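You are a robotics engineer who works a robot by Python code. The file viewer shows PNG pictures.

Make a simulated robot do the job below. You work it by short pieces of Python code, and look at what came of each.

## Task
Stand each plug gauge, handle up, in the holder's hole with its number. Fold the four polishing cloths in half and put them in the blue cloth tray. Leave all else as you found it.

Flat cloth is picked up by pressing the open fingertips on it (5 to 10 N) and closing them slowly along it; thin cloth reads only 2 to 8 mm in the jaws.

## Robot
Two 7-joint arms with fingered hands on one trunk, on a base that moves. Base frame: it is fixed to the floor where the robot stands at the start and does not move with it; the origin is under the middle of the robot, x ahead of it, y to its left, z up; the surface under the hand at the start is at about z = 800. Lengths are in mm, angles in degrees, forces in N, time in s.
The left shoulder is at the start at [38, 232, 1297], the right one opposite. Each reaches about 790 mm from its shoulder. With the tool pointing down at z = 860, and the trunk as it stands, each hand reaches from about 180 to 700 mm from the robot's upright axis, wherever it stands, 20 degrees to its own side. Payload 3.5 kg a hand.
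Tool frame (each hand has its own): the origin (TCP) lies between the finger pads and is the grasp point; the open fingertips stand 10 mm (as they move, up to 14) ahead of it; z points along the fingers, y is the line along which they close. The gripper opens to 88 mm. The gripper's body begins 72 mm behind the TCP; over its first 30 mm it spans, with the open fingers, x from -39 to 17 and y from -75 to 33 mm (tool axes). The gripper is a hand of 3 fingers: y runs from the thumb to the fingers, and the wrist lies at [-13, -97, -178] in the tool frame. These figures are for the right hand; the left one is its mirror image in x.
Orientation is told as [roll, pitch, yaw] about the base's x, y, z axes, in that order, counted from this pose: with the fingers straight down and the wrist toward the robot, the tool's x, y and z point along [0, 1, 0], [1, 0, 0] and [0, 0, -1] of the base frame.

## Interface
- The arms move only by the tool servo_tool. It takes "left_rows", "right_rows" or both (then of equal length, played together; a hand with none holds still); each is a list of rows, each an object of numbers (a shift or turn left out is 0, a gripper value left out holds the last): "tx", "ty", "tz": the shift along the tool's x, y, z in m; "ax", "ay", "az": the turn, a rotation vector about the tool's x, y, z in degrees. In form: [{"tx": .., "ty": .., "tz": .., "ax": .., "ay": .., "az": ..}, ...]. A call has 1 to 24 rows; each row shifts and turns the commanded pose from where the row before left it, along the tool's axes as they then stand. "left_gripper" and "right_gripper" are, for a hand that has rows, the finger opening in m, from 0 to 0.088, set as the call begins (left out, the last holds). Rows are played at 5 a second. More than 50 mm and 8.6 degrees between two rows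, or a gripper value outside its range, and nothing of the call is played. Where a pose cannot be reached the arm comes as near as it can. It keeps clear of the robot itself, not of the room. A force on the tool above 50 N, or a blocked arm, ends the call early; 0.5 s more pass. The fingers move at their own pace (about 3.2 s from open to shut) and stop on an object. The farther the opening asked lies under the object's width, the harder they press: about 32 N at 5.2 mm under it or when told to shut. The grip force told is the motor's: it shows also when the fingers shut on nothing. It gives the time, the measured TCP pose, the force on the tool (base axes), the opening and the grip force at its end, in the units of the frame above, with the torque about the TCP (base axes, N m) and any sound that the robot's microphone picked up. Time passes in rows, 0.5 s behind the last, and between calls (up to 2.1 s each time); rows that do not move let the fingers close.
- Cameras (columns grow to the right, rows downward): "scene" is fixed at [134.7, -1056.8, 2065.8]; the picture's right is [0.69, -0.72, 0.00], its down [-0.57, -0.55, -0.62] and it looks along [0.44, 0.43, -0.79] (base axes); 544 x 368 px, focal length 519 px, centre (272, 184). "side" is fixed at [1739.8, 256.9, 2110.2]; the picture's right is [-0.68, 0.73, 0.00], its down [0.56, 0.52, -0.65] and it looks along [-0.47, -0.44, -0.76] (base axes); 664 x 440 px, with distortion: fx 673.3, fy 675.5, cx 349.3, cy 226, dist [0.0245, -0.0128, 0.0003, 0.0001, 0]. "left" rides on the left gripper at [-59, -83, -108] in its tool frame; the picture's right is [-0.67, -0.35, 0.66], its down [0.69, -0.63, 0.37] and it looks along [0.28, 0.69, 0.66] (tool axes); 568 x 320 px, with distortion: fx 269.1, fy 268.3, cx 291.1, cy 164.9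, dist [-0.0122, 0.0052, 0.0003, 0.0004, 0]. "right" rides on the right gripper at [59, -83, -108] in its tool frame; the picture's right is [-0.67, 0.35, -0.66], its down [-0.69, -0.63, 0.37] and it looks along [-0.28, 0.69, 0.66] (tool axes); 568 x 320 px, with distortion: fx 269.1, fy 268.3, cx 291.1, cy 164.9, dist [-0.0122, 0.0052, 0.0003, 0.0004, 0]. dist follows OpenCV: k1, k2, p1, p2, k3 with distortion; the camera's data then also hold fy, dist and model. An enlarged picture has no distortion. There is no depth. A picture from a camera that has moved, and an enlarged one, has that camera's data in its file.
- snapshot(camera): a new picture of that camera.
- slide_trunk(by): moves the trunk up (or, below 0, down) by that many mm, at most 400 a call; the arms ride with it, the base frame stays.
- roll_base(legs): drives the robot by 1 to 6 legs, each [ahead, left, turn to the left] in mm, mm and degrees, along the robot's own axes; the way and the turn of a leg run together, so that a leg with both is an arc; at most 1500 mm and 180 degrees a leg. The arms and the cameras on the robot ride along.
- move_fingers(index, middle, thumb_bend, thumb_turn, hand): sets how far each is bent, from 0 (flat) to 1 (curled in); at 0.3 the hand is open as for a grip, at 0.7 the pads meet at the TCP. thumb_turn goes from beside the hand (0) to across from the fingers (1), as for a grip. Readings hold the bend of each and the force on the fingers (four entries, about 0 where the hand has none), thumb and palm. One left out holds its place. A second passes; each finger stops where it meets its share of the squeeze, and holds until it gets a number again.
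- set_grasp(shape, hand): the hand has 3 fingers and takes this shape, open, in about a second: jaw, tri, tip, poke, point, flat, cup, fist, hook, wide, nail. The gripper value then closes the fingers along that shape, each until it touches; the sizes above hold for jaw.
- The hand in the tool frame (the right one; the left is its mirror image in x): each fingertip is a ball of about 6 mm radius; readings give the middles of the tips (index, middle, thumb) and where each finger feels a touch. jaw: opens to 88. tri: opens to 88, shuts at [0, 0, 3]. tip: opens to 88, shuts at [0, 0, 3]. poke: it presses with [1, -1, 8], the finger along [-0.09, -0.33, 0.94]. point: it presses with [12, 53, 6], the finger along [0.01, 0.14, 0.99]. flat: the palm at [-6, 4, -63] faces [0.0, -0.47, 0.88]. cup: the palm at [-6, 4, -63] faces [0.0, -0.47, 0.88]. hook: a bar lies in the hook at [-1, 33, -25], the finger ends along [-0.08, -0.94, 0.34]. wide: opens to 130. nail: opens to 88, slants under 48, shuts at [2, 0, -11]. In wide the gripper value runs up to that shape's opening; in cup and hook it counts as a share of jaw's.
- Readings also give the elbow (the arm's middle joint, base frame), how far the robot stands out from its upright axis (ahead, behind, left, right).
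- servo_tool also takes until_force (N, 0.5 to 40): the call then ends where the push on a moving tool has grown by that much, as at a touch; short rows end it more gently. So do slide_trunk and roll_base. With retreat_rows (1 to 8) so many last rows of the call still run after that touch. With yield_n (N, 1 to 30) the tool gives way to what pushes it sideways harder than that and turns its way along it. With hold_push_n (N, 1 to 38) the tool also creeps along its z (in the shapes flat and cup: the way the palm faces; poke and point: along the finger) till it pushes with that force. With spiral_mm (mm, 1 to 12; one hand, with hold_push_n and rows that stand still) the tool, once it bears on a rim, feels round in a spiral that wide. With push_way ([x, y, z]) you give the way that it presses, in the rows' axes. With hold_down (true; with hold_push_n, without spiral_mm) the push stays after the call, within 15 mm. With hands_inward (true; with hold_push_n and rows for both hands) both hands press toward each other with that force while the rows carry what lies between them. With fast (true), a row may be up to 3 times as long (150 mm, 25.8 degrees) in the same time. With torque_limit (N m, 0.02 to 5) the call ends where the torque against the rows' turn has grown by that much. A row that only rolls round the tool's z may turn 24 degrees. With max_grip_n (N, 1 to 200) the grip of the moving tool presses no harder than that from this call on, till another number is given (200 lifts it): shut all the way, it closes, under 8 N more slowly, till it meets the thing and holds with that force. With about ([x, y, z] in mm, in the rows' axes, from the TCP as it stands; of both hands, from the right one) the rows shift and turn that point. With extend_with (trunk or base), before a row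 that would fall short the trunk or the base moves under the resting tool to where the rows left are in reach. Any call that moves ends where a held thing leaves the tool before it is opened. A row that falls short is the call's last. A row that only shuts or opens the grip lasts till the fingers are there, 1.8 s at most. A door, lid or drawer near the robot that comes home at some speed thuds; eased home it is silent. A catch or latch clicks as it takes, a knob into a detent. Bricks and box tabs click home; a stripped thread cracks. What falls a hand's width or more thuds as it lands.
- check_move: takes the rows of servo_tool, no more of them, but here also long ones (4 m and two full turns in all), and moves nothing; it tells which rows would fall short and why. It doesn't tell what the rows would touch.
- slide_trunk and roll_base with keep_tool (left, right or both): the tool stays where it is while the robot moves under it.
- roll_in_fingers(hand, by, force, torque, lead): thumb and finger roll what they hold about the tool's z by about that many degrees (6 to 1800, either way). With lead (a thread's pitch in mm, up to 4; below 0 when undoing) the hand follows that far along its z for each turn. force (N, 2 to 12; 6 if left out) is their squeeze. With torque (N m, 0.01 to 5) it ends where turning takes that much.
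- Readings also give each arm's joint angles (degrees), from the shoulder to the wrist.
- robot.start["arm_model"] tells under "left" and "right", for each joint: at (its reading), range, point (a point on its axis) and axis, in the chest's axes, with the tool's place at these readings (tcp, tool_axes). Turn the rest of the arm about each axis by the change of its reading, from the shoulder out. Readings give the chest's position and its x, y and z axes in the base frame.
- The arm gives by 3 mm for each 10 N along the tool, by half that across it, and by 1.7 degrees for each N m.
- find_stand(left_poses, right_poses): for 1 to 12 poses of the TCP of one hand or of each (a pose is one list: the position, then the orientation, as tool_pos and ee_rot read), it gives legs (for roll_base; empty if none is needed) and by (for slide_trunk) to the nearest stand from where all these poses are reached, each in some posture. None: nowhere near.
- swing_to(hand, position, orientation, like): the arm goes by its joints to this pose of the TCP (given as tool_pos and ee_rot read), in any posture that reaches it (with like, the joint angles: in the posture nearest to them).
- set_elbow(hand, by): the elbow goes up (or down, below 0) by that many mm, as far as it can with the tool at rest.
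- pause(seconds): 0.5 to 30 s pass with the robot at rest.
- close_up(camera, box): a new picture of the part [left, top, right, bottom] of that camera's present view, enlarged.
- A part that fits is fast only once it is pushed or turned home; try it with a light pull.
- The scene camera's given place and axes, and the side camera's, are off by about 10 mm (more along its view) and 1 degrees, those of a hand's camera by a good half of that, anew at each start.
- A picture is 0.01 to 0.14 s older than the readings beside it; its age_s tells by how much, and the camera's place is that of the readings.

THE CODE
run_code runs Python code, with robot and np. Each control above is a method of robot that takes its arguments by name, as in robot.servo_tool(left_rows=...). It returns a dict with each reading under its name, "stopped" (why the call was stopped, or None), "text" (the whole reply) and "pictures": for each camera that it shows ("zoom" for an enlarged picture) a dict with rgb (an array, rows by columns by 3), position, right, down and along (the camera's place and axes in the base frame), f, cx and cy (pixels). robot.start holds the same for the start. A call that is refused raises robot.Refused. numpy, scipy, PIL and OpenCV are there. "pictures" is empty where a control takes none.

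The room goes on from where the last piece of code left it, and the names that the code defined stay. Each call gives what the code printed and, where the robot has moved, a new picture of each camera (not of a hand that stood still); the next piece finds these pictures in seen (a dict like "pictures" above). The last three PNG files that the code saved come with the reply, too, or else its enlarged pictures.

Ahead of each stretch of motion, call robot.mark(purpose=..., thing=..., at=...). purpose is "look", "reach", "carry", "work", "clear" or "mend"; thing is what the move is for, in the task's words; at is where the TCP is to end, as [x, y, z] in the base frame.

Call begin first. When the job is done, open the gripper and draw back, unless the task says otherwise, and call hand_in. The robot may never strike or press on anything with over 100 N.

Request:
begin()

```text
The code runs in /workdir/runs/start0.
time: 0.0
left_tool_pos: [505.0, -35.9, 1140.2]
left_ee_rot: [0.1, -0.1, 0.0]
left_wrist_force: [0.0, 0.0, 0.0]
left_wrist_torque: [0.0, 0.0, 0.0]
left_grip_width: 87.7
left_gripper_force: 0.1
left_shape: jaw
left_bend: [0.3, 0.3, 0.3, 0.97]
left_finger forces: [0.0, 0.0, 0.0, 0.1, 0.0, 0.0]
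left_fingertips: [[-4.9, 48.9, 1.4], [8.4, 50.0, 2.4], [-0.1, -50.4, 0.5]]
left_joint angles: [119.8, 29.2, -106.3, 92.9, 98.9, -69.6, 113.8]
left_elbow: [308.0, 223.0, 1435.0]
right_tool_pos: [342.7, -444.5, 978.2]
right_ee_rot: [0.0, 0.0, 0.1]
right_wrist_force: [0.0, 0.0, 0.0]
right_wrist_torque: [0.0, 0.0, 0.0]
right_grip_width: 87.7
right_gripper_force: 0.0
right_shape: jaw
right_bend: [0.3, 0.3, 0.3, 0.97]
right_finger forces: [0.0, 0.0, 0.0, 0.1, 0.1, 0.1]
right_fingertips: [[4.8, 49.1, 1.6], [-9.2, 49.4, 3.4], [-0.2, -50.1, 1.3]]
right_joint angles: [-29.4, 102.3, -2.3, 121.5, 53.3, -30.8, 65.6]
right_elbow: [24.0, -537.0, 1324.0]
trunk travel left (down, up): [-344.0, 110.0]
robot x, y, heading: [0.5, 1.4, 0.1]
stands out: [570.0, 230.0, 300.0, 610.0]
chest position: [-17.6, -2.3, 1269.6]
chest axes: [[0.9994, 0.0001, -0.0355], [0.0, 1.0, 0.0018], [0.0355, -0.0018, 0.9994]]
at 0 s; pictures: scene, right, left, side
```

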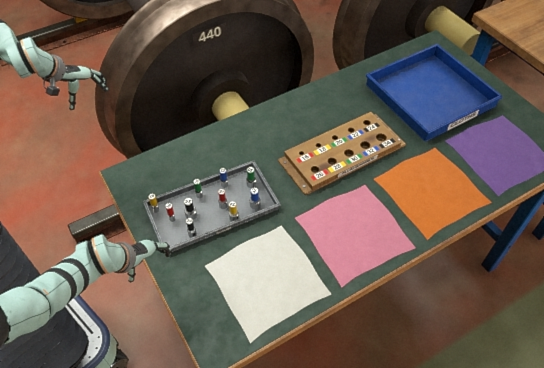

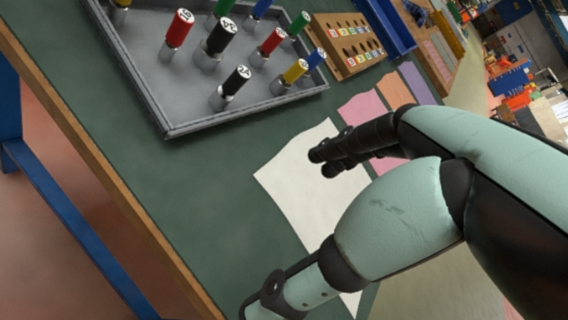

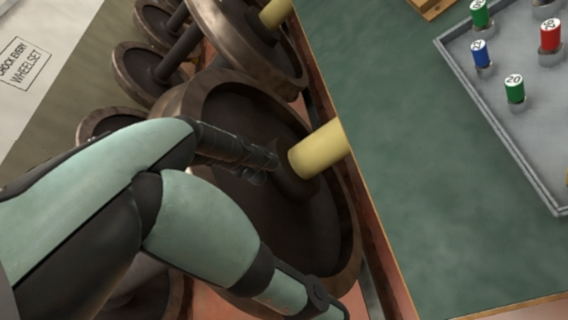

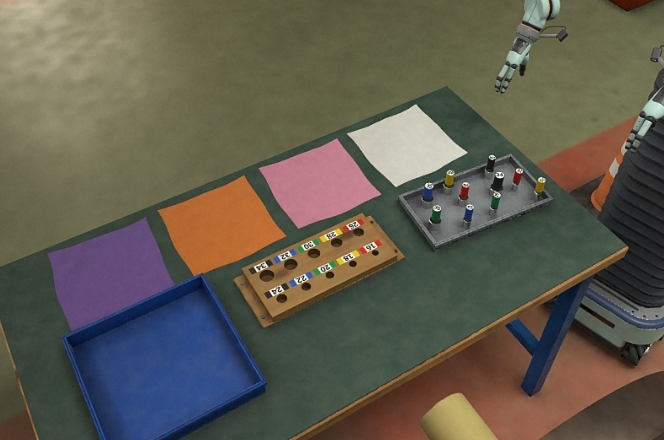

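```python
import numpy as np, cv2, json
from PIL import Image
print(robot.start.keys())
print(robot.start['arm_model'])
for k,p in robot.start['pictures'].items():
    print(k,{a:(b if a!='rgb' else b.shape) for a,b in p.items()})
def save(p,name):
    Image.fromarray(p['rgb']).save(name)
r=robot.close_up(camera='side',box=[390,140,560,260]); zs1=r['pictures']['zoom']; save(zs1,'a.png')
print(r['text'])
print({a:(b if a!='rgb' else b.shape) for a,b in zs1.items()})
r=robot.close_up(camera='side',box=[225,200,415,335]); zs2=r['pictures']['zoom']; save(zs2,'b.png')
r=robot.close_up(camera='scene',box=[135,150,295,260]); zs3=r['pictures']['zoom']; save(zs3,'c.png')
```

```text
dict_keys(['stopped', 'text', 'time', 'left_tool_pos', 'left_ee_rot', 'left_wrist_force', 'left_wrist_torque', 'left_grip_width', 'left_gripper_force', 'left_shape', 'left_bend', 'left_finger forces', 'left_fingertips', 'left_joint angles', 'left_elbow', 'right_tool_pos', 'right_ee_rot', 'right_wrist_force', 'right_wrist_torque', 'right_grip_width', 'right_gripper_force', 'right_shape', 'right_bend', 'right_finger forces', 'right_fingertips', 'right_joint angles', 'right_elbow', 'trunk travel left (down, up)', 'robot x, y, heading', 'stands out', 'chest position', 'chest axes', 'pictures', 'arm_model'])
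{'left': {'at': [119.82, 29.19, -106.25, 92.92, 98.91, -69.57, 113.77], 'range': [[-66.0, 170.0], [-23.0, 147.0], [-147.0, 147.0], [2.0, 144.0], [-164.0, 164.0], [-164.0, 164.0], [-172.0, 172.0]], 'point': [[37.7, 175.3, 0.8], [55.0, 233.9, 29.2], [131.6, 239.0, 76.9], [319.3, 226.0, 176.2], [368.8, 147.9, 150.7], [421.2, -18.7, 65.3], [456.0, -18.8, 22.7]], 'axis': [[0.0005, -0.9559, -0.2938], [-0.4988, -0.2549, 0.8284], [-0.8477, -0.0557, -0.5276], [0.4283, 0.5149, -0.7426], [-0.2695, 0.8572, 0.4389], [-0.9301, 0.3493, -0.1137], [-0.6318, 0.0017, 0.7751]], 'slides': [False, False, False, False, False, False, False], 'tcp': [524.8, -31.7, -108.6], 'tool_axes': [[0.0005, 1.0, -0.0018], [0.9993, -0.0004, 0.0381], [0.0381, -0.0018, -0.9993]]}, 'right': {'at': [-29.44, 102.25, -2.33, 121.49, 53.29, -30.78, 65.64], 'range': [[-66.0, 170.0], [-23.0, 147.0], [-147.0, 147.0], [2.0, 144.0], [-164.0, 164.0], [-164.0, 164.0], [-172.0, 172.0]], 'point': [[37.7, -170.7, 1.4], [27.9, -237.4, 4.0], [24.1, -325.3, 24.3], [39.6, -534.9, 57.1], [119.9, -526.6, 5.2], [265.3, -453.2, -100.8], [300.0, -453.3, -143.5]], 'axis': [[-0.0006, -0.9548, 0.2972], [-0.8717, 0.1461, 0.4677], [-0.0427, -0.9735, 0.2245], [0.5231, 0.1696, 0.8352], [0.7482, 0.3779, -0.5454], [0.9283, -0.355, 0.1104], [0.6305, -0.0016, -0.7762]], 'slides': [False, False, False, False, False, False, False], 'tcp': [368.6, -440.9, -275.1], 'tool_axes': [[-0.0019, 1.0, -0.0037], [0.9993, 0.002, 0.0364], [0.0364, -0.0036, -0.9993]]}}
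scene {'position': array([  134.7, -1056.8,  2065.8]), 'right': array([ 0.6921, -0.7218,  0.    ]), 'down': array([-0.5687, -0.5453, -0.6157]), 'along': array([ 0.4444,  0.4261, -0.788 ]), 'f': 518.6, 'cx': 272.0, 'cy': 184.0, 'age_s': 0.044, 'rgb': (368, 544, 3)}
right {'position': array([ 258.7, -385.8, 1086.8]), 'right': array([ 0.3503, -0.6703,  0.6543]), 'down': array([-0.6282, -0.6862, -0.3667]), 'along': array([ 0.6948, -0.2825, -0.6614]), 'f': 269.1, 'cx': 291.1, 'cy': 164.9, 'fy': 268.3, 'dist': array([-0.0122,  0.0052,  0.0003,  0.0004,  0.    ]), 'model': 'radial', 'age_s': 0.036, 'rgb': (320, 568, 3)}
left {'position': array([ 421.2,  -94.8, 1248. ]), 'right': array([-0.348 , -0.6677, -0.6582]), 'down': array([-0.6288,  0.687 , -0.3644]), 'along': array([ 0.6954,  0.287 , -0.6589]), 'f': 269.1, 'cx': 291.1, 'cy': 164.9, 'fy': 268.3, 'dist': array([-0.0122,  0.0052,  0.0003,  0.0004,  0.    ]), 'model': 'radial', 'age_s': 0.033, 'rgb': (320, 568, 3)}
side {'position': array([1739.8,  256.9, 2110.2]), 'right': array([-0.6841,  0.7294,  0.    ]), 'down': array([ 0.5562,  0.5216, -0.647 ]), 'along': array([-0.4719, -0.4426, -0.7625]), 'f': 673.3, 'cx': 349.3, 'cy': 226.0, 'fy': 675.5, 'dist': array([ 0.0245, -0.0128,  0.0003,  0.0001,  0.    ]), 'model': 'radial', 'age_s': 0.08, 'rgb': (440, 664, 3)}
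3.69 times; it has an f, cx and cy of its own
{'position': array([1739.8,  256.9, 2110.2]), 'right': array([-0.6841,  0.7294,  0.    ]), 'down': array([ 0.5562,  0.5216, -0.647 ]), 'along': array([-0.4719, -0.4426, -0.7625]), 'f': 2481.3, 'cx': -130.3, 'cy': 315.7, 'age_s': 0.08, 'rgb': (441, 664, 3)}
at 0 s; pictures: a.png, b.png, c.png
```

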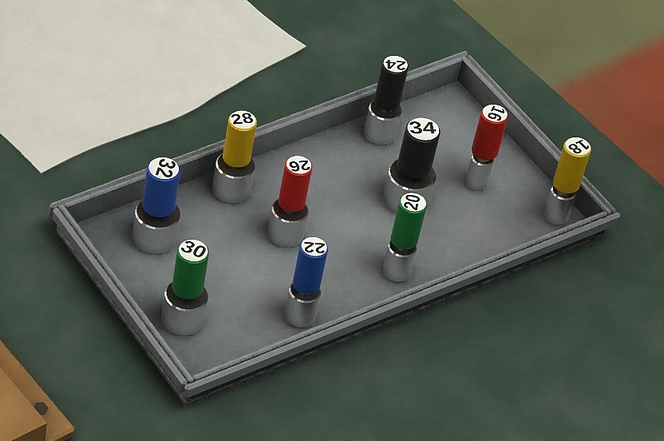

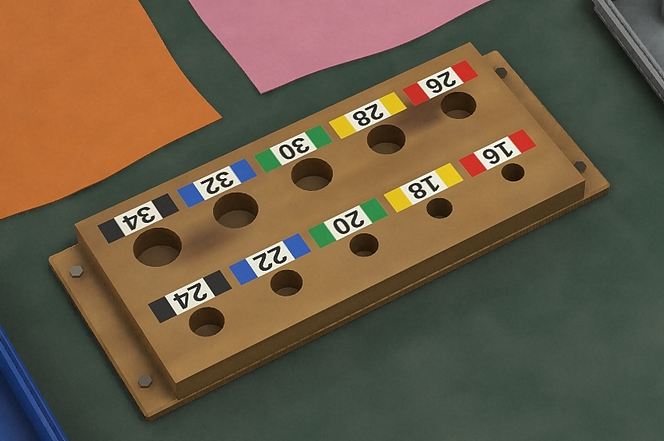

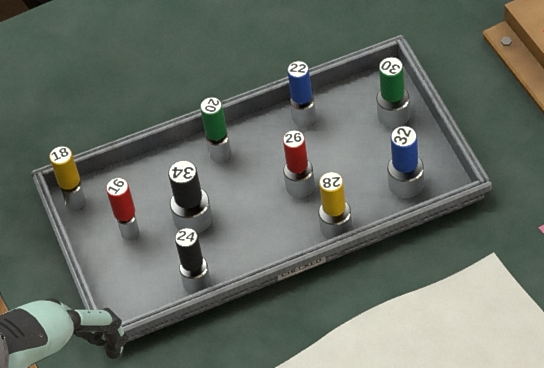

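```python
Z={}
def zoom(cam,box,name):
    r=robot.close_up(camera=cam,box=box); p=r['pictures']['zoom']; Z[name]=p; save(p,name+'.png'); print(name,p['rgb'].shape,p['f'],p['cx'],p['cy']); return p
Z['side_g']=zs1; Z['side_h']=zs2; Z['scene_g']=zs3
zoom('scene',[272,104,412,199],'scene_h')
zoom('right',[95,0,345,141],'right_g')
zoom('left',[400,0,568,120],'left_g')
```

```text
scene_h (368, 544, 3) 2009.0 0.8 309.9
right_g (319, 568, 3) 601.4 444.4 372.7
left_g (319, 568, 3) 707.0 -217.7 437.5
at 0 s; pictures: scene_h.png, right_g.png, left_g.png
```

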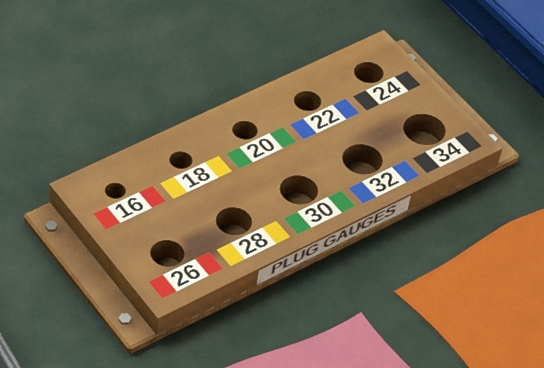

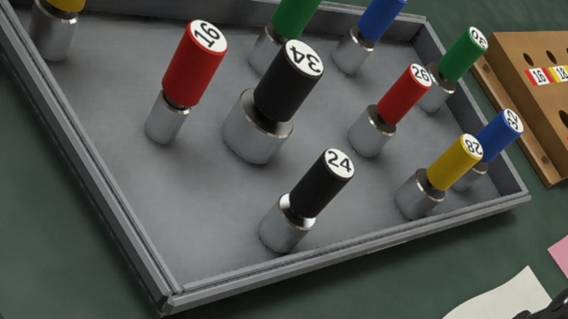

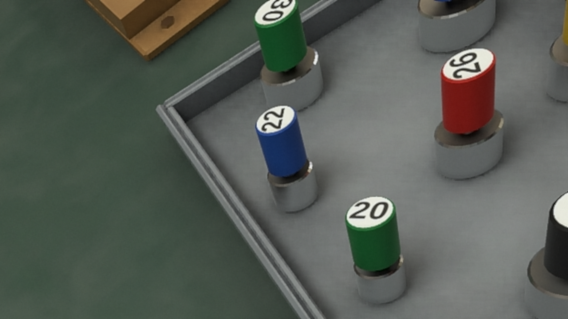

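```python
def ray(p,u,v):
    fx=p['f']; fy=p.get('fy',fx)
    if 'dist' in p and p['dist'] is not None:
        K=np.array([[fx,0,p['cx']],[0,fy,p['cy']],[0,0,1]])
        x,y=cv2.undistortPoints(np.array([[[u,v]]],float),K,np.array(p['dist']))[0,0]
    else:
        x=(u-p['cx'])/fx; y=(v-p['cy'])/fy
    d=x*np.array(p['right'])+y*np.array(p['down'])+np.array(p['along'])
    return np.array(p['position'],float),d/np.linalg.norm(d)
def onz(p,u,v,z):
    o,d=ray(p,u,v); return o+d*(z-o[2])/d[2]
def proj(p,X):
    X=np.atleast_2d(X).astype(float)-p['position']
    c=np.stack([X@p['right'],X@p['down'],X@p['along']],1)
    x=c[:,0]/c[:,2]; y=c[:,1]/c[:,2]
    if 'dist' in p:
        k1,k2,p1,p2,k3=p['dist']; r2=x*x+y*y; s=1+k1*r2+k2*r2*r2+k3*r2**3
        x,y=x*s+2*p1*x*y+p2*(r2+2*x*x), y*s+p1*(r2+2*y*y)+2*p2*x*y
    return np.stack([p['f']*x+p['cx'],p.get('fy',p['f'])*y+p['cy']],1)
def tri(obs):
    A=np.zeros((3,3));b=np.zeros(3);R=[]
    for p,u,v in obs:
        o,d=ray(p,u,v); M=np.eye(3)-np.outer(d,d); A+=M;b+=M@o;R.append((o,M))
    X=np.linalg.solve(A,b); return X,[round(float(np.linalg.norm(M@(X-o))),1) for o,M in R]
np.set_printoptions(precision=1,suppress=True,linewidth=150)
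caps={'side_g':{24:(395,64),28:(242,119),34:(422,127),16:(494,112),18:(577,146),32:(163,166),26:(298,164),20:(412,202),30:(193,249),22:(313,246)},
'scene_g':{18:(61,154),16:(118,186),34:(182,171),24:(187,236),20:(211,105),22:(298,68),26:(294,138),28:(331,180),32:(403,135),30:(391,65)},
'right_g':{16:(208,36),34:(305,58),24:(340,163),26:(421,75),28:(473,146),32:(514,121),30:(479,38)},
'left_g':{20:(370,211),22:(275,119),26:(468,64)}}
holes={'side_h':{26:(458,105),28:(386,139),30:(312,174),32:(235,210),34:(157,246),16:(512,172),18:(439,208),20:(364,245),22:(286,283),24:(206,322)},
'scene_h':{16:(115,190),18:(180,160),20:(244,130),22:(307,101),24:(368,72),26:(167,253),28:(234,221),30:(298,189),32:(362,159),34:(424,129)}}
for n in range(16,36,2):
    print(n,*tri([(Z[k],*caps[k][n]) for k in ['side_g','scene_g']]),'|',*tri([(Z[k],*caps[k][n]) for k in caps if n in caps[k]]))
for n in range(16,36,2):
    print(n,*tri([(Z[k],*holes[k][n]) for k in holes]))
S=robot.start['pictures']
for nm,a,b in [('tab1',(101,171),(628,250)),('tab2',(437,31),(0,0)),('w1',(205,266),(467,153)),('w2',(282,225),(395,186)),('w3',(331,294),(347,133)),('w4',(251,342),(416,104))]:
    print(nm,*tri([(S['scene'],*a),(S['side'],*b)]),onz(S['scene'],*a,800))
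```

```text
16 [ 546.7 -264.   884.2] [1.4, 1.4] | [ 541.9 -267.5  875.1] [2.2, 10.4, 10.5]
18 [ 534.7 -203.5  884.1] [1.9, 1.9] | [ 534.7 -203.5  884.1] [1.9, 1.9]
20 [ 657.2 -255.5  885.1] [1.4, 1.4] | [ 645.6 -259.7  876.8] [4.3, 14.7, 15.8]
22 [ 736.7 -279.9  886.6] [0.9, 0.9] | [ 726.2 -284.2  877. ] [2.9, 14.8, 15.4]
24 [ 553.8 -343.1  883.2] [0.9, 0.9] | [ 548.5 -350.2  876.2] [3.1, 11.7, 13.3]
26 [ 682.1 -333.3  885.3] [0.7, 0.7] | [ 670.8 -341.7  876.4] [4.0, 16.6, 9.5, 14.9]
28 [ 673.6 -387.9  885. ] [0.6, 0.6] | [ 668.8 -396.6  880.1] [5.2, 11.2, 14.2]
30 [ 794.7 -336.4  887.6] [0.0, 0.0] | [ 791.5 -343.9  882.3] [4.8, 9.7, 12.6]
32 [ 747.9 -398.7  886.7] [0.4, 0.4] | [ 743.4 -407.7  882.2] [5.6, 10.9, 14.2]
34 [ 593.7 -291.6  885. ] [1.6, 1.6] | [ 589.7 -296.6  877.3] [1.6, 10.4, 11.2]
16 [ 975.8 -377.   844.3] [1.0, 1.0]
18 [1036.6 -393.5  844.6] [1.4, 1.4]
20 [1097.7 -410.   845.4] [2.0, 2.0]
22 [1159. -427.  846.] [2.5, 2.5]
24 [1220.2 -443.5  847.2] [2.8, 2.8]
26 [ 955.4 -449.8  842.9] [1.4, 1.4]
28 [1016.6 -466.6  843.7] [2.1, 2.1]
30 [1077.7 -482.7  844.9] [2.3, 2.3]
32 [1139.  -499.9  845.2] [2.7, 2.7]
34 [1199.6 -516.8  846.6] [3.3, 3.3]
tab1 [513.1  52.  799.9] [1.7, 1.7] [512.3  53.7 800. ]
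tab2 [1294.2 -707.1 1416.7] [188.2, 188.2] [1872.4 -310.9  800. ]
w1 [ 512.5 -441.7  806.3] [1.3, 1.3] [ 513.7 -437.5  800. ]
w2 [ 752.5 -503.4  812.6] [0.8, 0.8] [ 759.2 -498.4  800. ]
w3 [ 684.8 -743.3  808.4] [1.3, 1.3] [ 689.4 -742.2  800. ]
w4 [ 447.9 -682.3  805.8] [1.2, 1.2] [ 450.1 -681.6  800. ]
at 0 s; pictures: none, as the robot has not moved
```

```python
zoom('scene',[0,180,270,368],'scene_base')
zoom('side',[440,0,664,400],'side_rob')
zoom('scene',[344,20,544,210],'scene_blue')
```

```text
scene_base (368, 544, 3) 1015.2 532.4 7.8
side_rob (441, 664, 3) 745.9 276.8 248.7
scene_blue (368, 544, 3) 1004.5 17.2 317.6
at 0 s; pictures: scene_base.png, side_rob.png, scene_blue.png
```

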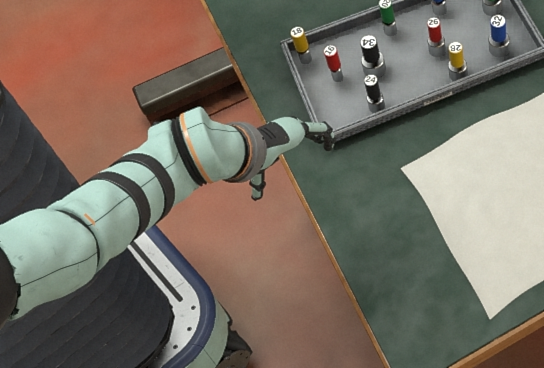

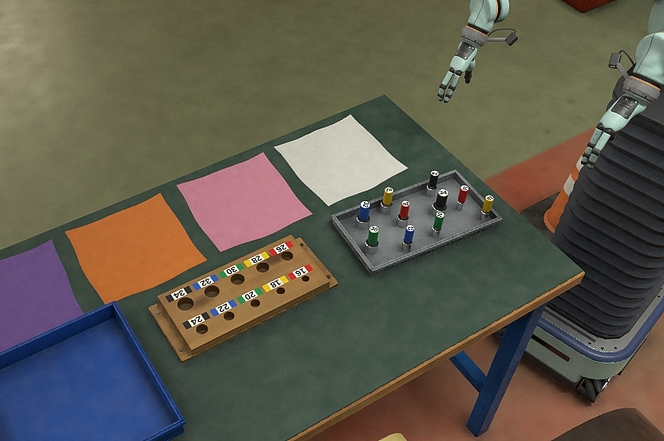

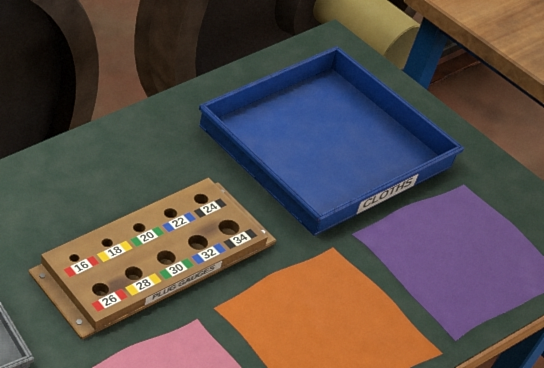

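```python
zoom('side',[560,120,664,260],'cone')
zoom('side',[480,240,664,400],'base2')
im=Image.fromarray(S['side']['rgb']).resize((1328,880),Image.LANCZOS); im.save('side2.png')
for nm,(u,v,z) in dict(cone_b=(596,205,0),cone_b2=(596,205,60),cone_top=(630,135,500),legfoot=(533,392,0),basec=(640,360,0),tabc=(446,86,800),tab1=(628,250,800),e1=(0,267,800),e2=(22,439,800),e3=(280,439,800)).items():
    print(nm,onz(S['side'],u,v,z))
for nm,(u,v,z) in dict(a=(190,367,800),b=(243,367,800),c=(543,184,800),d=(437,31,800),e=(543,108,800),legfoot=(488,268,0),other=(474,20,800),other2=(543,68,800),rail=(70,225,100)).items():
    print(nm,onz(S['scene'],u,v,z))
```

```text
cone (441, 664, 3) 2130.9 -442.1 333.6
base2 (441, 664, 3) 1864.2 -282.1 -38.5
cone_b [-360.8 -289.9    0. ]
cone_b2 [-301.  -274.3   60. ]
cone_top [-239.5 -243.1  500. ]
legfoot [544.4 -10.1   0. ]
basec [184.6 194.4   0. ]
tabc [ 311.7 -672.6  800. ]
tab1 [514.8  51.  800. ]
e1 [ 1600.1 -1030.4   800. ]
e2 [1784.  -600.4  800. ]
e3 [1432.2 -222.5  800. ]
a [ 303.8 -618.9  800. ]
b [ 392.9 -711.7  800. ]
c [1429.5 -978.2  800. ]
d [1872.4 -310.9  800. ]
e [1748.1 -823.1  800. ]
legfoot [1625.3 -970.4    0. ]
other [2041.7 -379.6  800. ]
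other2 [1951.4 -724.2  800. ]
rail [439.8 503.6 100. ]
at 0 s; pictures: cone.png, base2.png, side2.png
```

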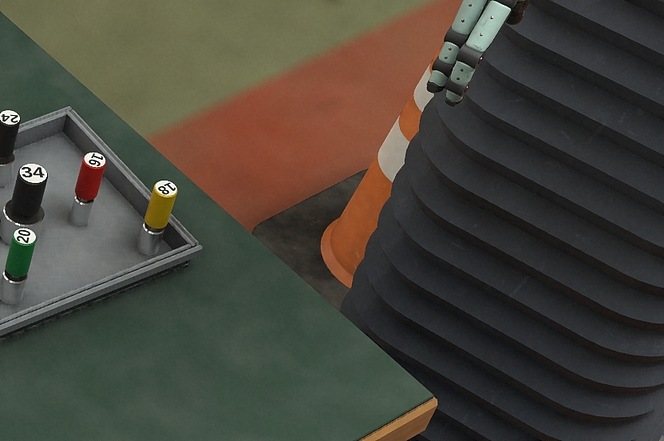

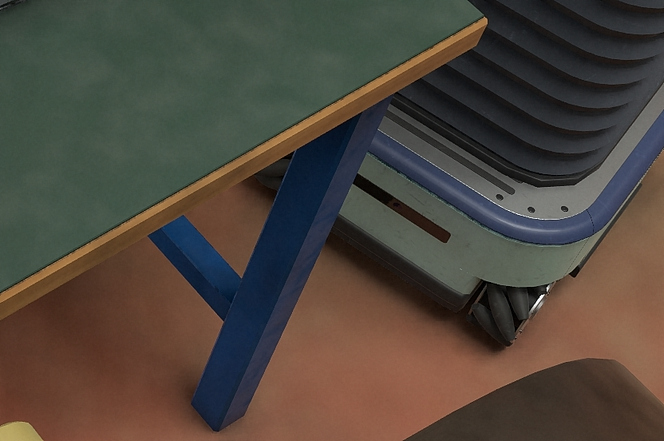

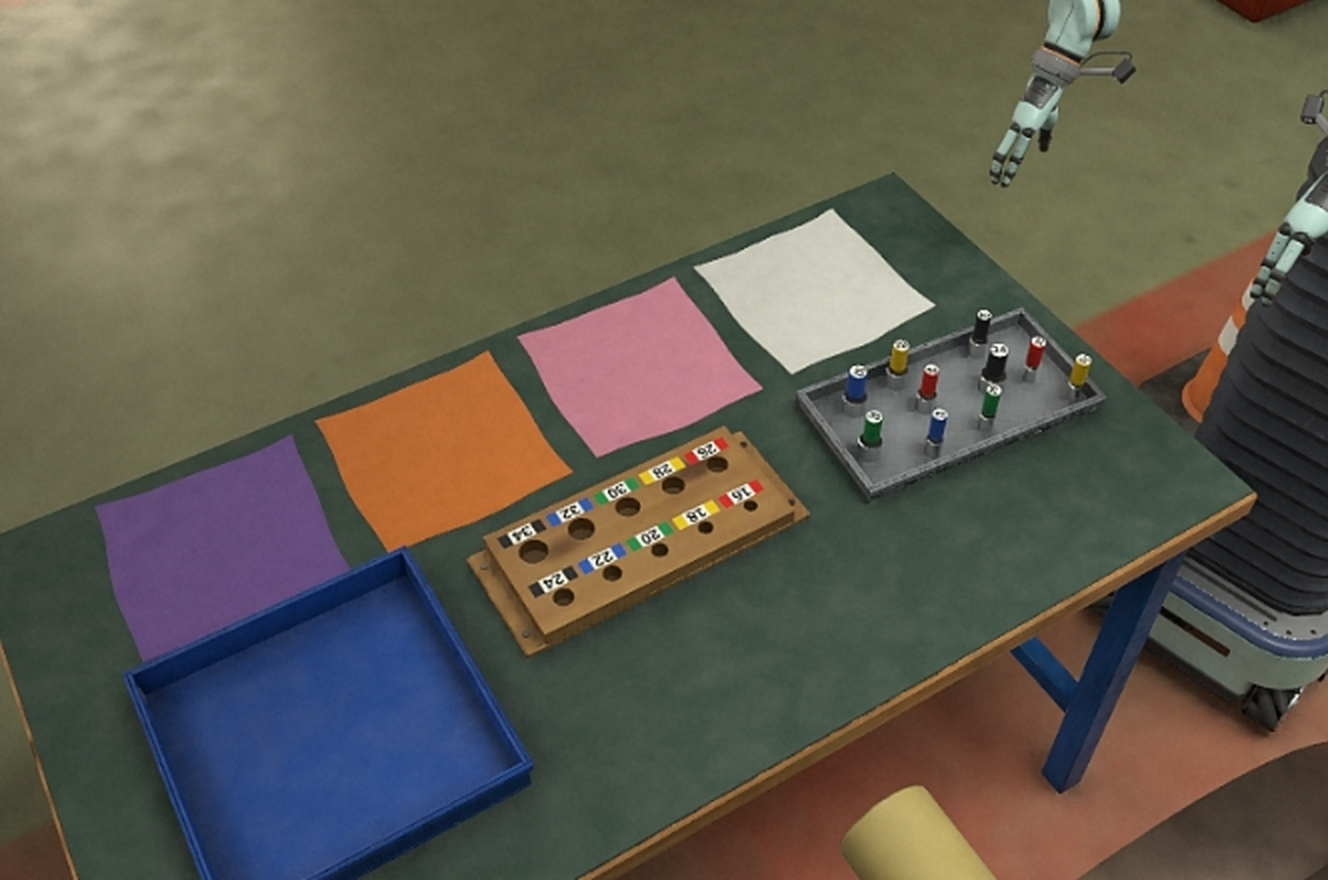

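```python
p=Z['cone']
for nm,(u,v,z) in dict(corner=(252,229,25),edge=(365,171,25),ring_l=(321,245,40),ring_b=(350,287,40),band=(380,160,330),top=(432,62,560)).items():
    print(nm,onz(p,u,v,z))
p=Z['base2']
for nm,(u,v,z) in dict(wheel=(512,345,0),wheel2=(250,185,0),bump=(570,245,220),bump2=(380,160,220),bump3=(660,140,220),leg=(218,431,0),leg2=(192,405,0),leg3=(246,414,0)).items():
    print(nm,onz(p,u,v,z))
p=Z['scene_base']
for nm,(u,v,z) in dict(w=(250,352,60),b1=(218,310,220),b2=(160,232,220),b3=(185,367,220)).items():
    print(nm,onz(p,u,v,z))
print(proj(S['side'],[[-450,-300,0],[0,0,0],[0,-800,0],[0,-1200,0],[600,-1200,0],[1500,-1400,0]]))
print(proj(S['scene'],[[-450,-300,0],[0,0,0],[0,-800,0],[0,-1200,0],[600,-1200,0],[1500,-1400,0]]))
print(onz(S['side'],628,10,0))
```

```text
corner [-320.6 -401.2   25. ]
edge [-521.8 -345.8   25. ]
ring_l [-342.8 -314.6   40. ]
ring_b [-302.8 -249.    40. ]
band [-219.3 -254.   330. ]
top [-137.2 -221.5  560. ]
wheel [210.9 199.    0. ]
wheel2 [ 231.4 -174.8    0. ]
bump [202.8 191.3 220. ]
bump2 [249.2 -34.1 220. ]
bump3 [-12.6 201.8 220. ]
leg [564.7  -6.6   0. ]
leg2 [557.3 -49.4   0. ]
leg3 [522.    5.9   0. ]
w [ 253.6 -167.3   60. ]
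b1 [ 250.2 -130.7  220. ]
b2 [264.4  82.8 220. ]
b3 [ 146.3 -175.7  220. ]
[[604.6 192.4]
 [615.8 296.3]
 [446.8 190.2]
 [377.2 146.4]
 [281.1 219.1]
 [ 61.6 327.6]]
[[-19.7 549.6]
 [ 52.  382.4]
 [185.9 557.6]
 [275.5 674.9]
 [396.4 501.4]
 [568.2 353.5]]
[-1786.8  -911.6     0. ]
at 0 s; pictures: none, as the robot has not moved
```

```python
from scipy.spatial.transform import Rotation as Rot
R0=np.array([[0,1,0],[1,0,0],[0,0,-1]],float).T
def Rof(rpy): return Rot.from_euler('xyz',rpy,degrees=True).as_matrix()@R0
def rpyof(R): return Rot.from_matrix(R@R0.T).as_euler('xyz',degrees=True)
st=robot.start
def row_to(p0,Ra,p1,Rb):
    t=Ra.T@(np.array(p1,float)-p0)/1000; a=Rot.from_matrix(Ra.T@Rb).as_rotvec(degrees=True)
    return dict(tx=float(t[0]),ty=float(t[1]),tz=float(t[2]),ax=float(a[0]),ay=float(a[1]),az=float(a[2]))
p0=np.array(st['right_tool_pos']); Ra=Rof(st['right_ee_rot'])
for tgt in [(650,-230,870),(700,-230,870),(750,-230,870),(800,-230,870),(850,-230,870),(900,-230,870),(750,50,870),(750,-100,820)]:
    r=robot.check_move(right_rows=[row_to(p0,Ra,tgt,Rof([0,0,0]))]); print(tgt,r['text'])
    print(robot.find_stand(right_poses=[list(tgt)+[0,0,0]])['text'])
```

```text
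(650, -230, 870) every row is in reach
right fingertips at the last pose, as now bent (base frame): [[698.0, -224.0, 870.0], [699.0, -238.0, 869.0], [599.0, -229.0, 871.0]]
legs: [[75.0, 0.0, 0.0]]
by: -100.0
(700, -230, 870) right hand would fall short: row 1 (row 1: the arm is stretched; short by 21.0 mm and 0.0 degrees; the last pose is in reach with the trunk moved by -150.0 mm; with extend_with the robot looks for a place from which the rows are in reach)
right fingertips at the last pose, as now bent (base frame): [[748.0, -224.0, 870.0], [749.0, -238.0, 869.0], [649.0, -229.0, 871.0]]
legs: [[75.0, 0.0, 0.0]]
by: -200.0
(750, -230, 870) right hand would fall short: row 1 (row 1: the arm is stretched; short by 74.0 mm and 0.0 degrees; the last pose is in reach with the trunk moved by -200.0 mm; with extend_with the robot looks for a place from which the rows are in reach)
right fingertips at the last pose, as now bent (base frame): [[798.0, -224.0, 870.0], [799.0, -238.0, 869.0], [699.0, -229.0, 871.0]]
legs: [[75.0, 0.0, 0.0]]
by: -300.0
(800, -230, 870) right hand would fall short: row 1 (row 1: the arm is stretched; short by 127.0 mm and 0.0 degrees; the last pose is in reach with the trunk moved by -250.0 mm; with extend_with the robot looks for a place from which the rows are in reach)
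right fingertips at the last pose, as now bent (base frame): [[848.0, -224.0, 870.0], [849.0, -238.0, 869.0], [749.0, -229.0, 871.0]]
legs: [[150.0, 0.0, 0.0]]
by: -300.0
(850, -230, 870) right hand would fall short: row 1 (row 1: the arm is stretched; short by 178.0 mm and 0.0 degrees; no clear posture reaches the last pose from here; it does with the base 100.0 mm ahead and 0.0 to the left and the trunk moved by -300.0; with extend_with the robot looks for a place from which the rows are in reach)
right fingertips at the last pose, as now bent (base frame): [[898.0, -224.0, 870.0], [899.0, -238.0, 869.0], [799.0, -229.0, 871.0]]
legs: [[150.0, 0.0, 0.0], [0.0, 0.0, 15.0]]
by: -200.0
(900, -230, 870) right hand would fall short: row 1 (row 1: the arm is stretched; short by 229.0 mm and 0.0 degrees; no clear posture reaches the last pose from here; it does with the base 200.0 mm ahead and 0.0 to the left and the trunk moved by -150.0; with extend_with the robot looks for a place from which the rows are in reach)
right fingertips at the last pose, as now bent (base frame): [[948.0, -224.0, 870.0], [949.0, -238.0, 869.0], [849.0, -229.0, 871.0]]
legs: [[150.0, 0.0, 0.0], [0.0, 0.0, 30.0]]
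by: -200.0
(750, 50, 870) right hand would fall short: row 1 (row 1: the arm is stretched; short by 139.0 mm and 0.0 degrees; the last pose is in reach with the trunk moved by -250.0 mm; with extend_with the robot looks for a place from which the rows are in reach)
right fingertips at the last pose, as now bent (base frame): [[797.0, 56.0, 870.0], [798.0, 42.0, 869.0], [698.0, 51.0, 871.0]]
legs: [[150.0, 75.0, 0.0]]
by: -300.0
(750, -100, 820) right hand would fall short: row 1 (row 1: the arm is stretched; short by 111.0 mm and 0.0 degrees; the last pose is in reach with the trunk moved by -250.0 mm; with extend_with the robot looks for a place from which the rows are in reach)
right fingertips at the last pose, as now bent (base frame): [[797.0, -94.0, 820.0], [798.0, -108.0, 819.0], [698.0, -99.0, 821.0]]
legs: [[75.0, 0.0, 0.0]]
by: -300.0
at 0 s; pictures: scene, side
```

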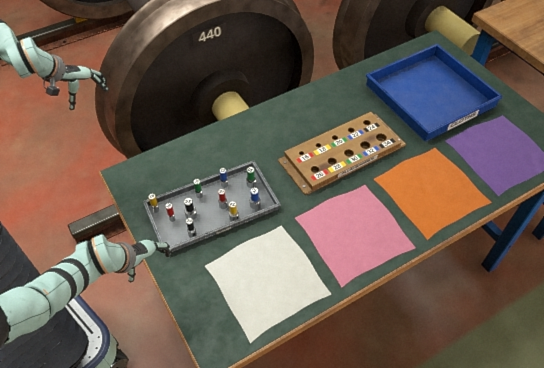

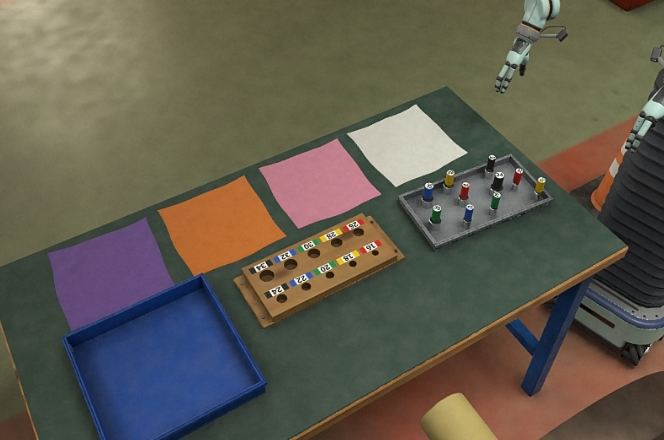

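```python
for h in ['right','left']:
    T=np.array(st[h+'_tool_pos'])+np.array(st[h+'_fingertips'])@Rof(st[h+'_ee_rot']).T
    print(h,T); print(proj(S['side'],T),proj(S['scene'],T))
zoom('side',[460,35,570,108],'side_rh')
zoom('scene',[100,230,190,291],'scene_rh')
zoom('scene',[40,55,130,116],'scene_lh')
```

```text
right [[ 391.8 -439.6  976.6]
 [ 392.1 -453.6  974.8]
 [ 292.6 -444.8  976.9]]
[[503.8  83.9]
 [499.3  82.3]
 [523.1  66.4]] [[159.7 262.9]
 [163.6 266.7]
 [127.  291.7]]
left [[ 553.9  -40.8 1138.9]
 [ 555.   -27.5 1137.9]
 [ 454.6  -36.  1139.6]]
[[629.8 137.7]
 [635.2 141.3]
 [654.4 115.8]] [[101.7  98.8]
 [ 99.2  96.5]
 [ 67.5 117.2]]
side_rh (441, 664, 3) 4081.2 -669.7 1151.3
scene_rh (368, 544, 3) 3128.8 1038.2 -277.5
scene_lh (368, 544, 3) 3128.8 1400.1 778.2
at 0 s; pictures: side_rh.png, scene_rh.png, scene_lh.png
```

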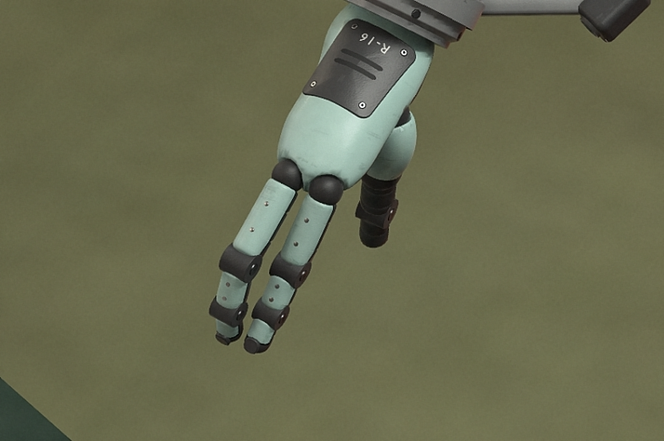

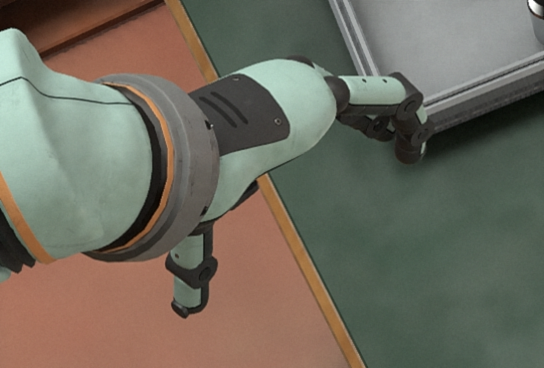

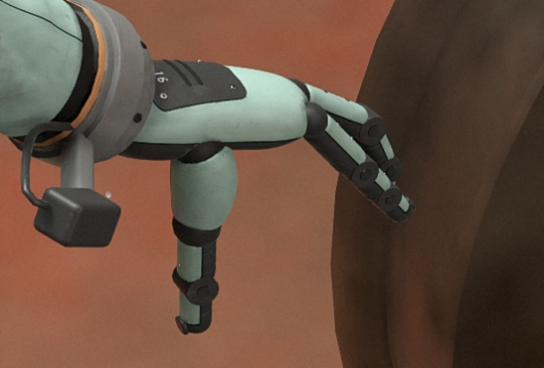

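```python
from scipy.optimize import least_squares
from scipy.ndimage import map_coordinates, gaussian_filter
def zoom_at(cam,X,mag=6,name=None,base=None):
    b=base or S[cam]
    u,v=proj(b,X)[0]; H,W=b['rgb'].shape[:2]; w=W/mag/2; h=H/mag/2
    u=min(max(u,w),W-w); v=min(max(v,h),H-h)
    r=robot.close_up(camera=cam,box=[float(u-w),float(v-h),float(u+w),float(v+h)]); p=r['pictures']['zoom']
    if name: Z[name]=p; save(p,name+'.png')
    return p
def onz_many(p,uv,z):
    return np.array([onz(p,a,b,z) for a,b in uv])
def fitcirc(P):
    P=np.array(P)[:,:2]; c=P.mean(0); r=np.linalg.norm(P-c,axis=1).mean()
    s=least_squares(lambda x:np.linalg.norm(P-x[:2],axis=1)-x[2],[*c,r],loss='cauchy',f_scale=0.2)
    return s.x[:2],s.x[2],np.median(np.abs(s.fun))
def fit_round(p,X,r0,kind,rng=0.4):
    rgb=p['rgb'].astype(float)
    X=np.array(X,float)
    if kind=='cap':
        g=rgb.min(2)
        # white blob first
        ang=np.linspace(0,2*np.pi,40); ring=proj(p,X+np.stack([np.cos(ang),np.sin(ang),0*ang],1)*r0*1.25)
        m=np.zeros(g.shape,np.uint8); cv2.fillPoly(m,[ring.round().astype(np.int32)],1)
        th=0.8*np.percentile(g[m>0],90)
        pts=np.argwhere((g>th)&(m>0))[:,::-1]
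        n,lab,stt,cen=cv2.connectedComponentsWithStats(((g>th)&(m>0)).astype(np.uint8))
        k=1+np.argmax(stt[1:,4]); pts=np.argwhere(lab==k)[:,::-1]
        hull=cv2.convexHull(pts.astype(np.int32))[:,0]
        c,r0,_=fitcirc(onz_many(p,hull+0.5,X[2])); X[:2]=c; rng=0.15; sgn=-1
    else:
        g=rgb[...,0]; sgn=1
    g=gaussian_filter(g,0.7)
    for it in range(3):
        P=[]
        for a in np.linspace(0,2*np.pi,60,endpoint=False):
            rs=np.linspace(r0*(1-rng),r0*(1+rng),61)
            Q=X+np.outer(rs,[np.cos(a),np.sin(a),0]); uv=proj(p,Q)-0.5
            if uv.min()<1 or uv[:,0].max()>g.shape[1]-2 or uv[:,1].max()>g.shape[0]-2: continue
            pr=map_coordinates(g,[uv[:,1],uv[:,0]],order=3,prefilter=False); d=sgn*np.gradient(pr)
            P.append(Q[np.argmax(d)])
        c,r0,e=fitcirc(P); X[:2]=c; rng=0.15
    return X,r0,e
OBS=[] # (camera key, pic, point name, uv, sigma_px)
G0={n:tri([(Z[k],*caps[k][n]) for k in ['side_g','scene_g']])[0] for n in range(16,36,2)}
H0={n:tri([(Z[k],*holes[k][n]) for k in holes])[0] for n in range(16,36,2)}
for cam,kg,kh in [('side','side_g','side_h'),('scene','scene_g','scene_h')]:
    for n in range(16,36,2):
        X=onz(Z[kg],*caps[kg][n],880); p=zoom_at(cam,X); c,r,e=fit_round(p,X,10,'cap'); OBS.append((cam,p,'g%d'%n,proj(p,c)[0],0.5))
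        X=onz(Z[kh],*holes[kh][n],840); p=zoom_at(cam,X); c2,r2,e2=fit_round(p,X,n/2+1,'hole'); OBS.append((cam,p,'h%d'%n,proj(p,c2)[0],0.5))
        print(cam,n,c,round(2*r,2),round(e,2),c2,round(2*r2,2),round(e2,2))
```

```text
side 16 [ 544.3 -265.5  880. ] 16.83 0.04 [ 972.4 -377.8  840. ] 16.82 0.04
side 18 [ 532.2 -205.5  880. ] 16.83 0.04 [1033.  -394.5  840. ] 18.82 0.02
side 20 [ 653.3 -257.8  880. ] 16.87 0.04 [1093.7 -411.3  840. ] 20.79 0.01
side 22 [ 731.7 -282.8  880. ] 16.84 0.04 [1154.4 -428.2  840. ] 22.72 0.05
side 24 [ 551.2 -344.8  880. ] 16.88 0.04 [1215.1 -445.   840. ] 24.72 0.05
side 26 [ 678.2 -335.4  880. ] 16.83 0.04 [ 952.7 -449.8  840. ] 26.63 0.0
side 28 [ 669.8 -390.   880. ] 17.89 0.05 [1013.4 -466.6  840. ] 28.56 0.07
side 30 [ 789.7 -339.3  880. ] 19.13 0.04 [1074.  -483.4  840. ] 30.55 0.07
side 32 [ 744.1 -401.1  880. ] 20.44 0.05 [1134.7 -500.3  840. ] 32.54 0.01
side 34 [ 591.3 -293.   880. ] 21.63 0.05 [1195.5 -517.2  840. ] 34.48 0.08
scene 16 [ 546.6 -259.9  880. ] 17.4 0.04 [ 979.1 -375.9  840. ] 16.94 0.04
scene 18 [ 534.4 -199.   880. ] 17.56 0.04 [1041.5 -392.5  840. ] 18.98 0.04
scene 20 [ 658.5 -251.   880. ] 17.52 0.05 [1103.9 -409.1  840. ] 20.98 0.04
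scene 22 [ 738.9 -275.5  880. ] 17.56 0.05 [1166.4 -425.8  840. ] 23.02 0.05
scene 24 [ 553.3 -340.7  880. ] 17.45 0.04 [1228.9 -442.5  840. ] 25.09 0.06
scene 26 [ 683.5 -329.7  880. ] 17.46 0.05 [ 958.4 -449.7  840. ] 27.08 0.07
scene 28 [ 674.8 -385.5  880. ] 18.53 0.06 [1020.7 -466.2  840. ] 29.08 0.07
scene 30 [ 798.1 -332.6  880. ] 19.96 0.05 [1083. -483.  840.] 31.1 0.08
scene 32 [ 750.8 -396.   880. ] 21.18 0.05 [1145.5 -499.7  840. ] 33.12 0.07
scene 34 [ 594.6 -287.6  880. ] 22.33 0.05 [1208.1 -516.4  840. ] 35.18 0.09
at 0 s; pictures: 070_zoom.png, 071_zoom.png, 072_zoom.png
```

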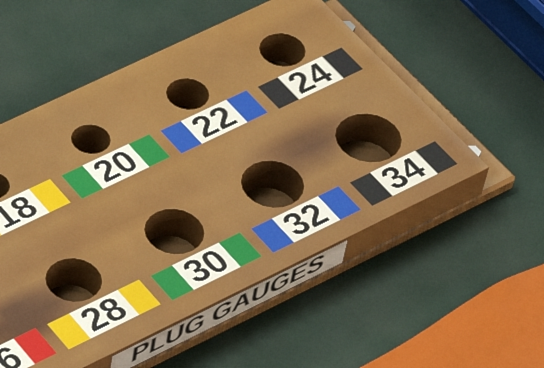

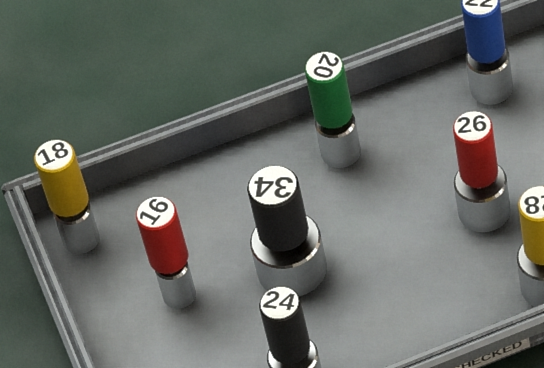

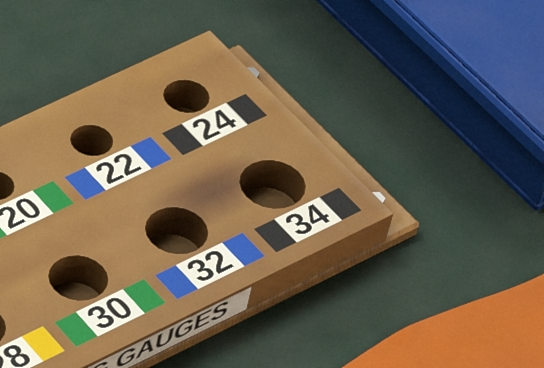

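```python
for cam,k in [('right','right_g'),('left','left_g')]:
    for n,uv in caps[k].items():
        X=onz(Z[k],*uv,878); p=zoom_at(cam,X,mag=4); c,r,e=fit_round(p,X,10,'cap'); print(cam,n,c,round(2*r,2),round(e,2))
        if e<0.3: OBS.append((cam,p,'g%d'%n,proj(p,c)[0],0.8))
KN={}
for h in ['right','left']:
    T=np.array(st[h+'_tool_pos'])+np.array(st[h+'_fingertips'])@Rof(st[h+'_ee_rot']).T
    for i,f in enumerate(['i','m','t']): KN[h[0]+f+'0']=T[i]
for cam,k,nm,uv in [('side','side_rh','ri0',(258,339)),('side','side_rh','rm0',(228,331)),('side','side_rh','rt0',(374,233)),('scene','scene_rh','rm0',(409,150)),('scene','scene_rh','rt0',(191,301)),('scene','scene_lh','lt0',(198,319)),('scene','scene_lh','li0',(400,208))]:
    OBS.append((cam,Z[k],nm,np.array(uv,float),4.0))
CAMS=['scene','side','left','right']; D={c:np.zeros(6) for c in CAMS}
def fix(p,cam,d=None):
    d=D[cam] if d is None else d
    R=np.stack([p['right'],p['down'],p['along']],1); U,_,V=np.linalg.svd(R); R=U@V
    q=dict(p); q['position']=p['position']+R@d[:3]; R=R@Rot.from_rotvec(d[3:],degrees=True).as_matrix()
    q['right'],q['down'],q['along']=R.T; return q
PT={}
def BA(verbose=True):
    global zg,zh
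    names=sorted({o[2] for o in OBS if o[2] not in KN})
    def init(nm):
        if nm in PT: return PT[nm]
        if nm[0]=='g': return G0[int(nm[1:])]
        if nm[0]=='h': return H0[int(nm[1:])]
        return tri([(fix(o[1],o[0]),*o[3]) for o in OBS if o[2]==nm])[0]
    x0=np.concatenate([np.concatenate([D[c] for c in CAMS]),[880,840],np.concatenate([init(n) for n in names])])
    def res(x,detail=False):
        d={c:x[6*i:6*i+6] for i,c in enumerate(CAMS)}; P=dict(zip(names,x[26:].reshape(-1,3))); P.update(KN); r=[]
        for cam,p,nm,uv,s in OBS: r.append((proj(fix(p,cam,d[cam]),P[nm])[0]-uv)/s)
        if detail: return r,P,d
        for c in CAMS: r.append(d[c]/(np.array([8,8,15,.8,.8,.8])*(1 if c in('scene','side') else .55)))
        for n in names:
            if n[0]=='g': r.append([(P[n][2]-x[24])/0.15])
            if n[0]=='h': r.append([(P[n][2]-x[25])/0.05])
        return np.concatenate(r)
    s=least_squares(res,x0,loss='soft_l1'); r,P,d=res(s.x,True); D.update(d); PT.update({n:P[n] for n in names}); zg,zh=s.x[24:26]
    if verbose:
        print('cost',s.cost,'zg',zg,'zh',zh)
        for c in CAMS: print(c,np.round(D[c],2).tolist())
        for o,e in zip(OBS,r):
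            if np.abs(e).max()>1.5: print(' ',o[0],o[2],e)
    return s
s=BA()
for n in range(16,36,2): print(n,PT['g%d'%n],PT['h%d'%n])
cov=np.linalg.inv(s.jac.T@s.jac); print(np.sqrt(np.diag(cov))[24:32])
```

```text
right 16 [ 525.3 -279.1  878. ] 17.78 0.05
right 34 [ 575.6 -307.6  878. ] 22.96 0.06
right 24 [ 533.7 -362.2  878. ] 17.9 0.05
right 26 [ 668.9 -351.6  878. ] 18.0 0.09
right 28 [ 661.4 -409.4  878. ] 19.27 0.1
right 32 [ 741.1 -420.7  878. ] 22.07 0.17
right 30 [ 788.6 -355.3  878. ] 20.74 0.15
left 20 [ 627.3 -259.9  878. ] 17.03 0.04
left 22 [ 706.7 -283.9  878. ] 17.08 0.04
left 26 [ 652.5 -337.   878. ] 16.98 0.04
cost 6.112348908611951 zg 878.3410553600994 zh 832.6190577802713
scene [3.29, 6.42, -14.26, -0.82, -0.43, -0.07]
side [4.93, -6.55, -2.84, 0.32, -0.02, -0.27]
left [1.08, -3.8, -2.71, 0.33, 0.4, -0.13]
right [-4.75, -0.54, 5.15, 0.1, -0.58, 0.16]
16 [ 517.3 -278.   878.3] [ 949.6 -391.5  832.6]
18 [ 504.8 -217.3  878.3] [1011.4 -408.1  832.6]
20 [ 628.3 -269.5  878.3] [1073.3 -424.7  832.6]
22 [ 708.3 -294.2  878.4] [1135.1 -441.5  832.6]
24 [ 524.6 -358.4  878.4] [1197.  -458.1  832.6]
26 [ 653.9 -347.9  878.3] [ 929.8 -464.9  832.6]
28 [ 645.6 -403.3  878.4] [ 991.7 -481.5  832.6]
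30 [ 767.3 -351.1  878.3] [1053.5 -498.2  832.6]
32 [ 721.1 -413.9  878.4] [1115.3 -514.8  832.6]
34 [ 565.3 -305.6  878.3] [1177.2 -531.6  832.6]
[1.4 1.6 0.9 1.  1.4 1.  1.1 1.4]
at 0 s; pictures: 080_zoom.png, 081_zoom.png, 082_zoom.png
```

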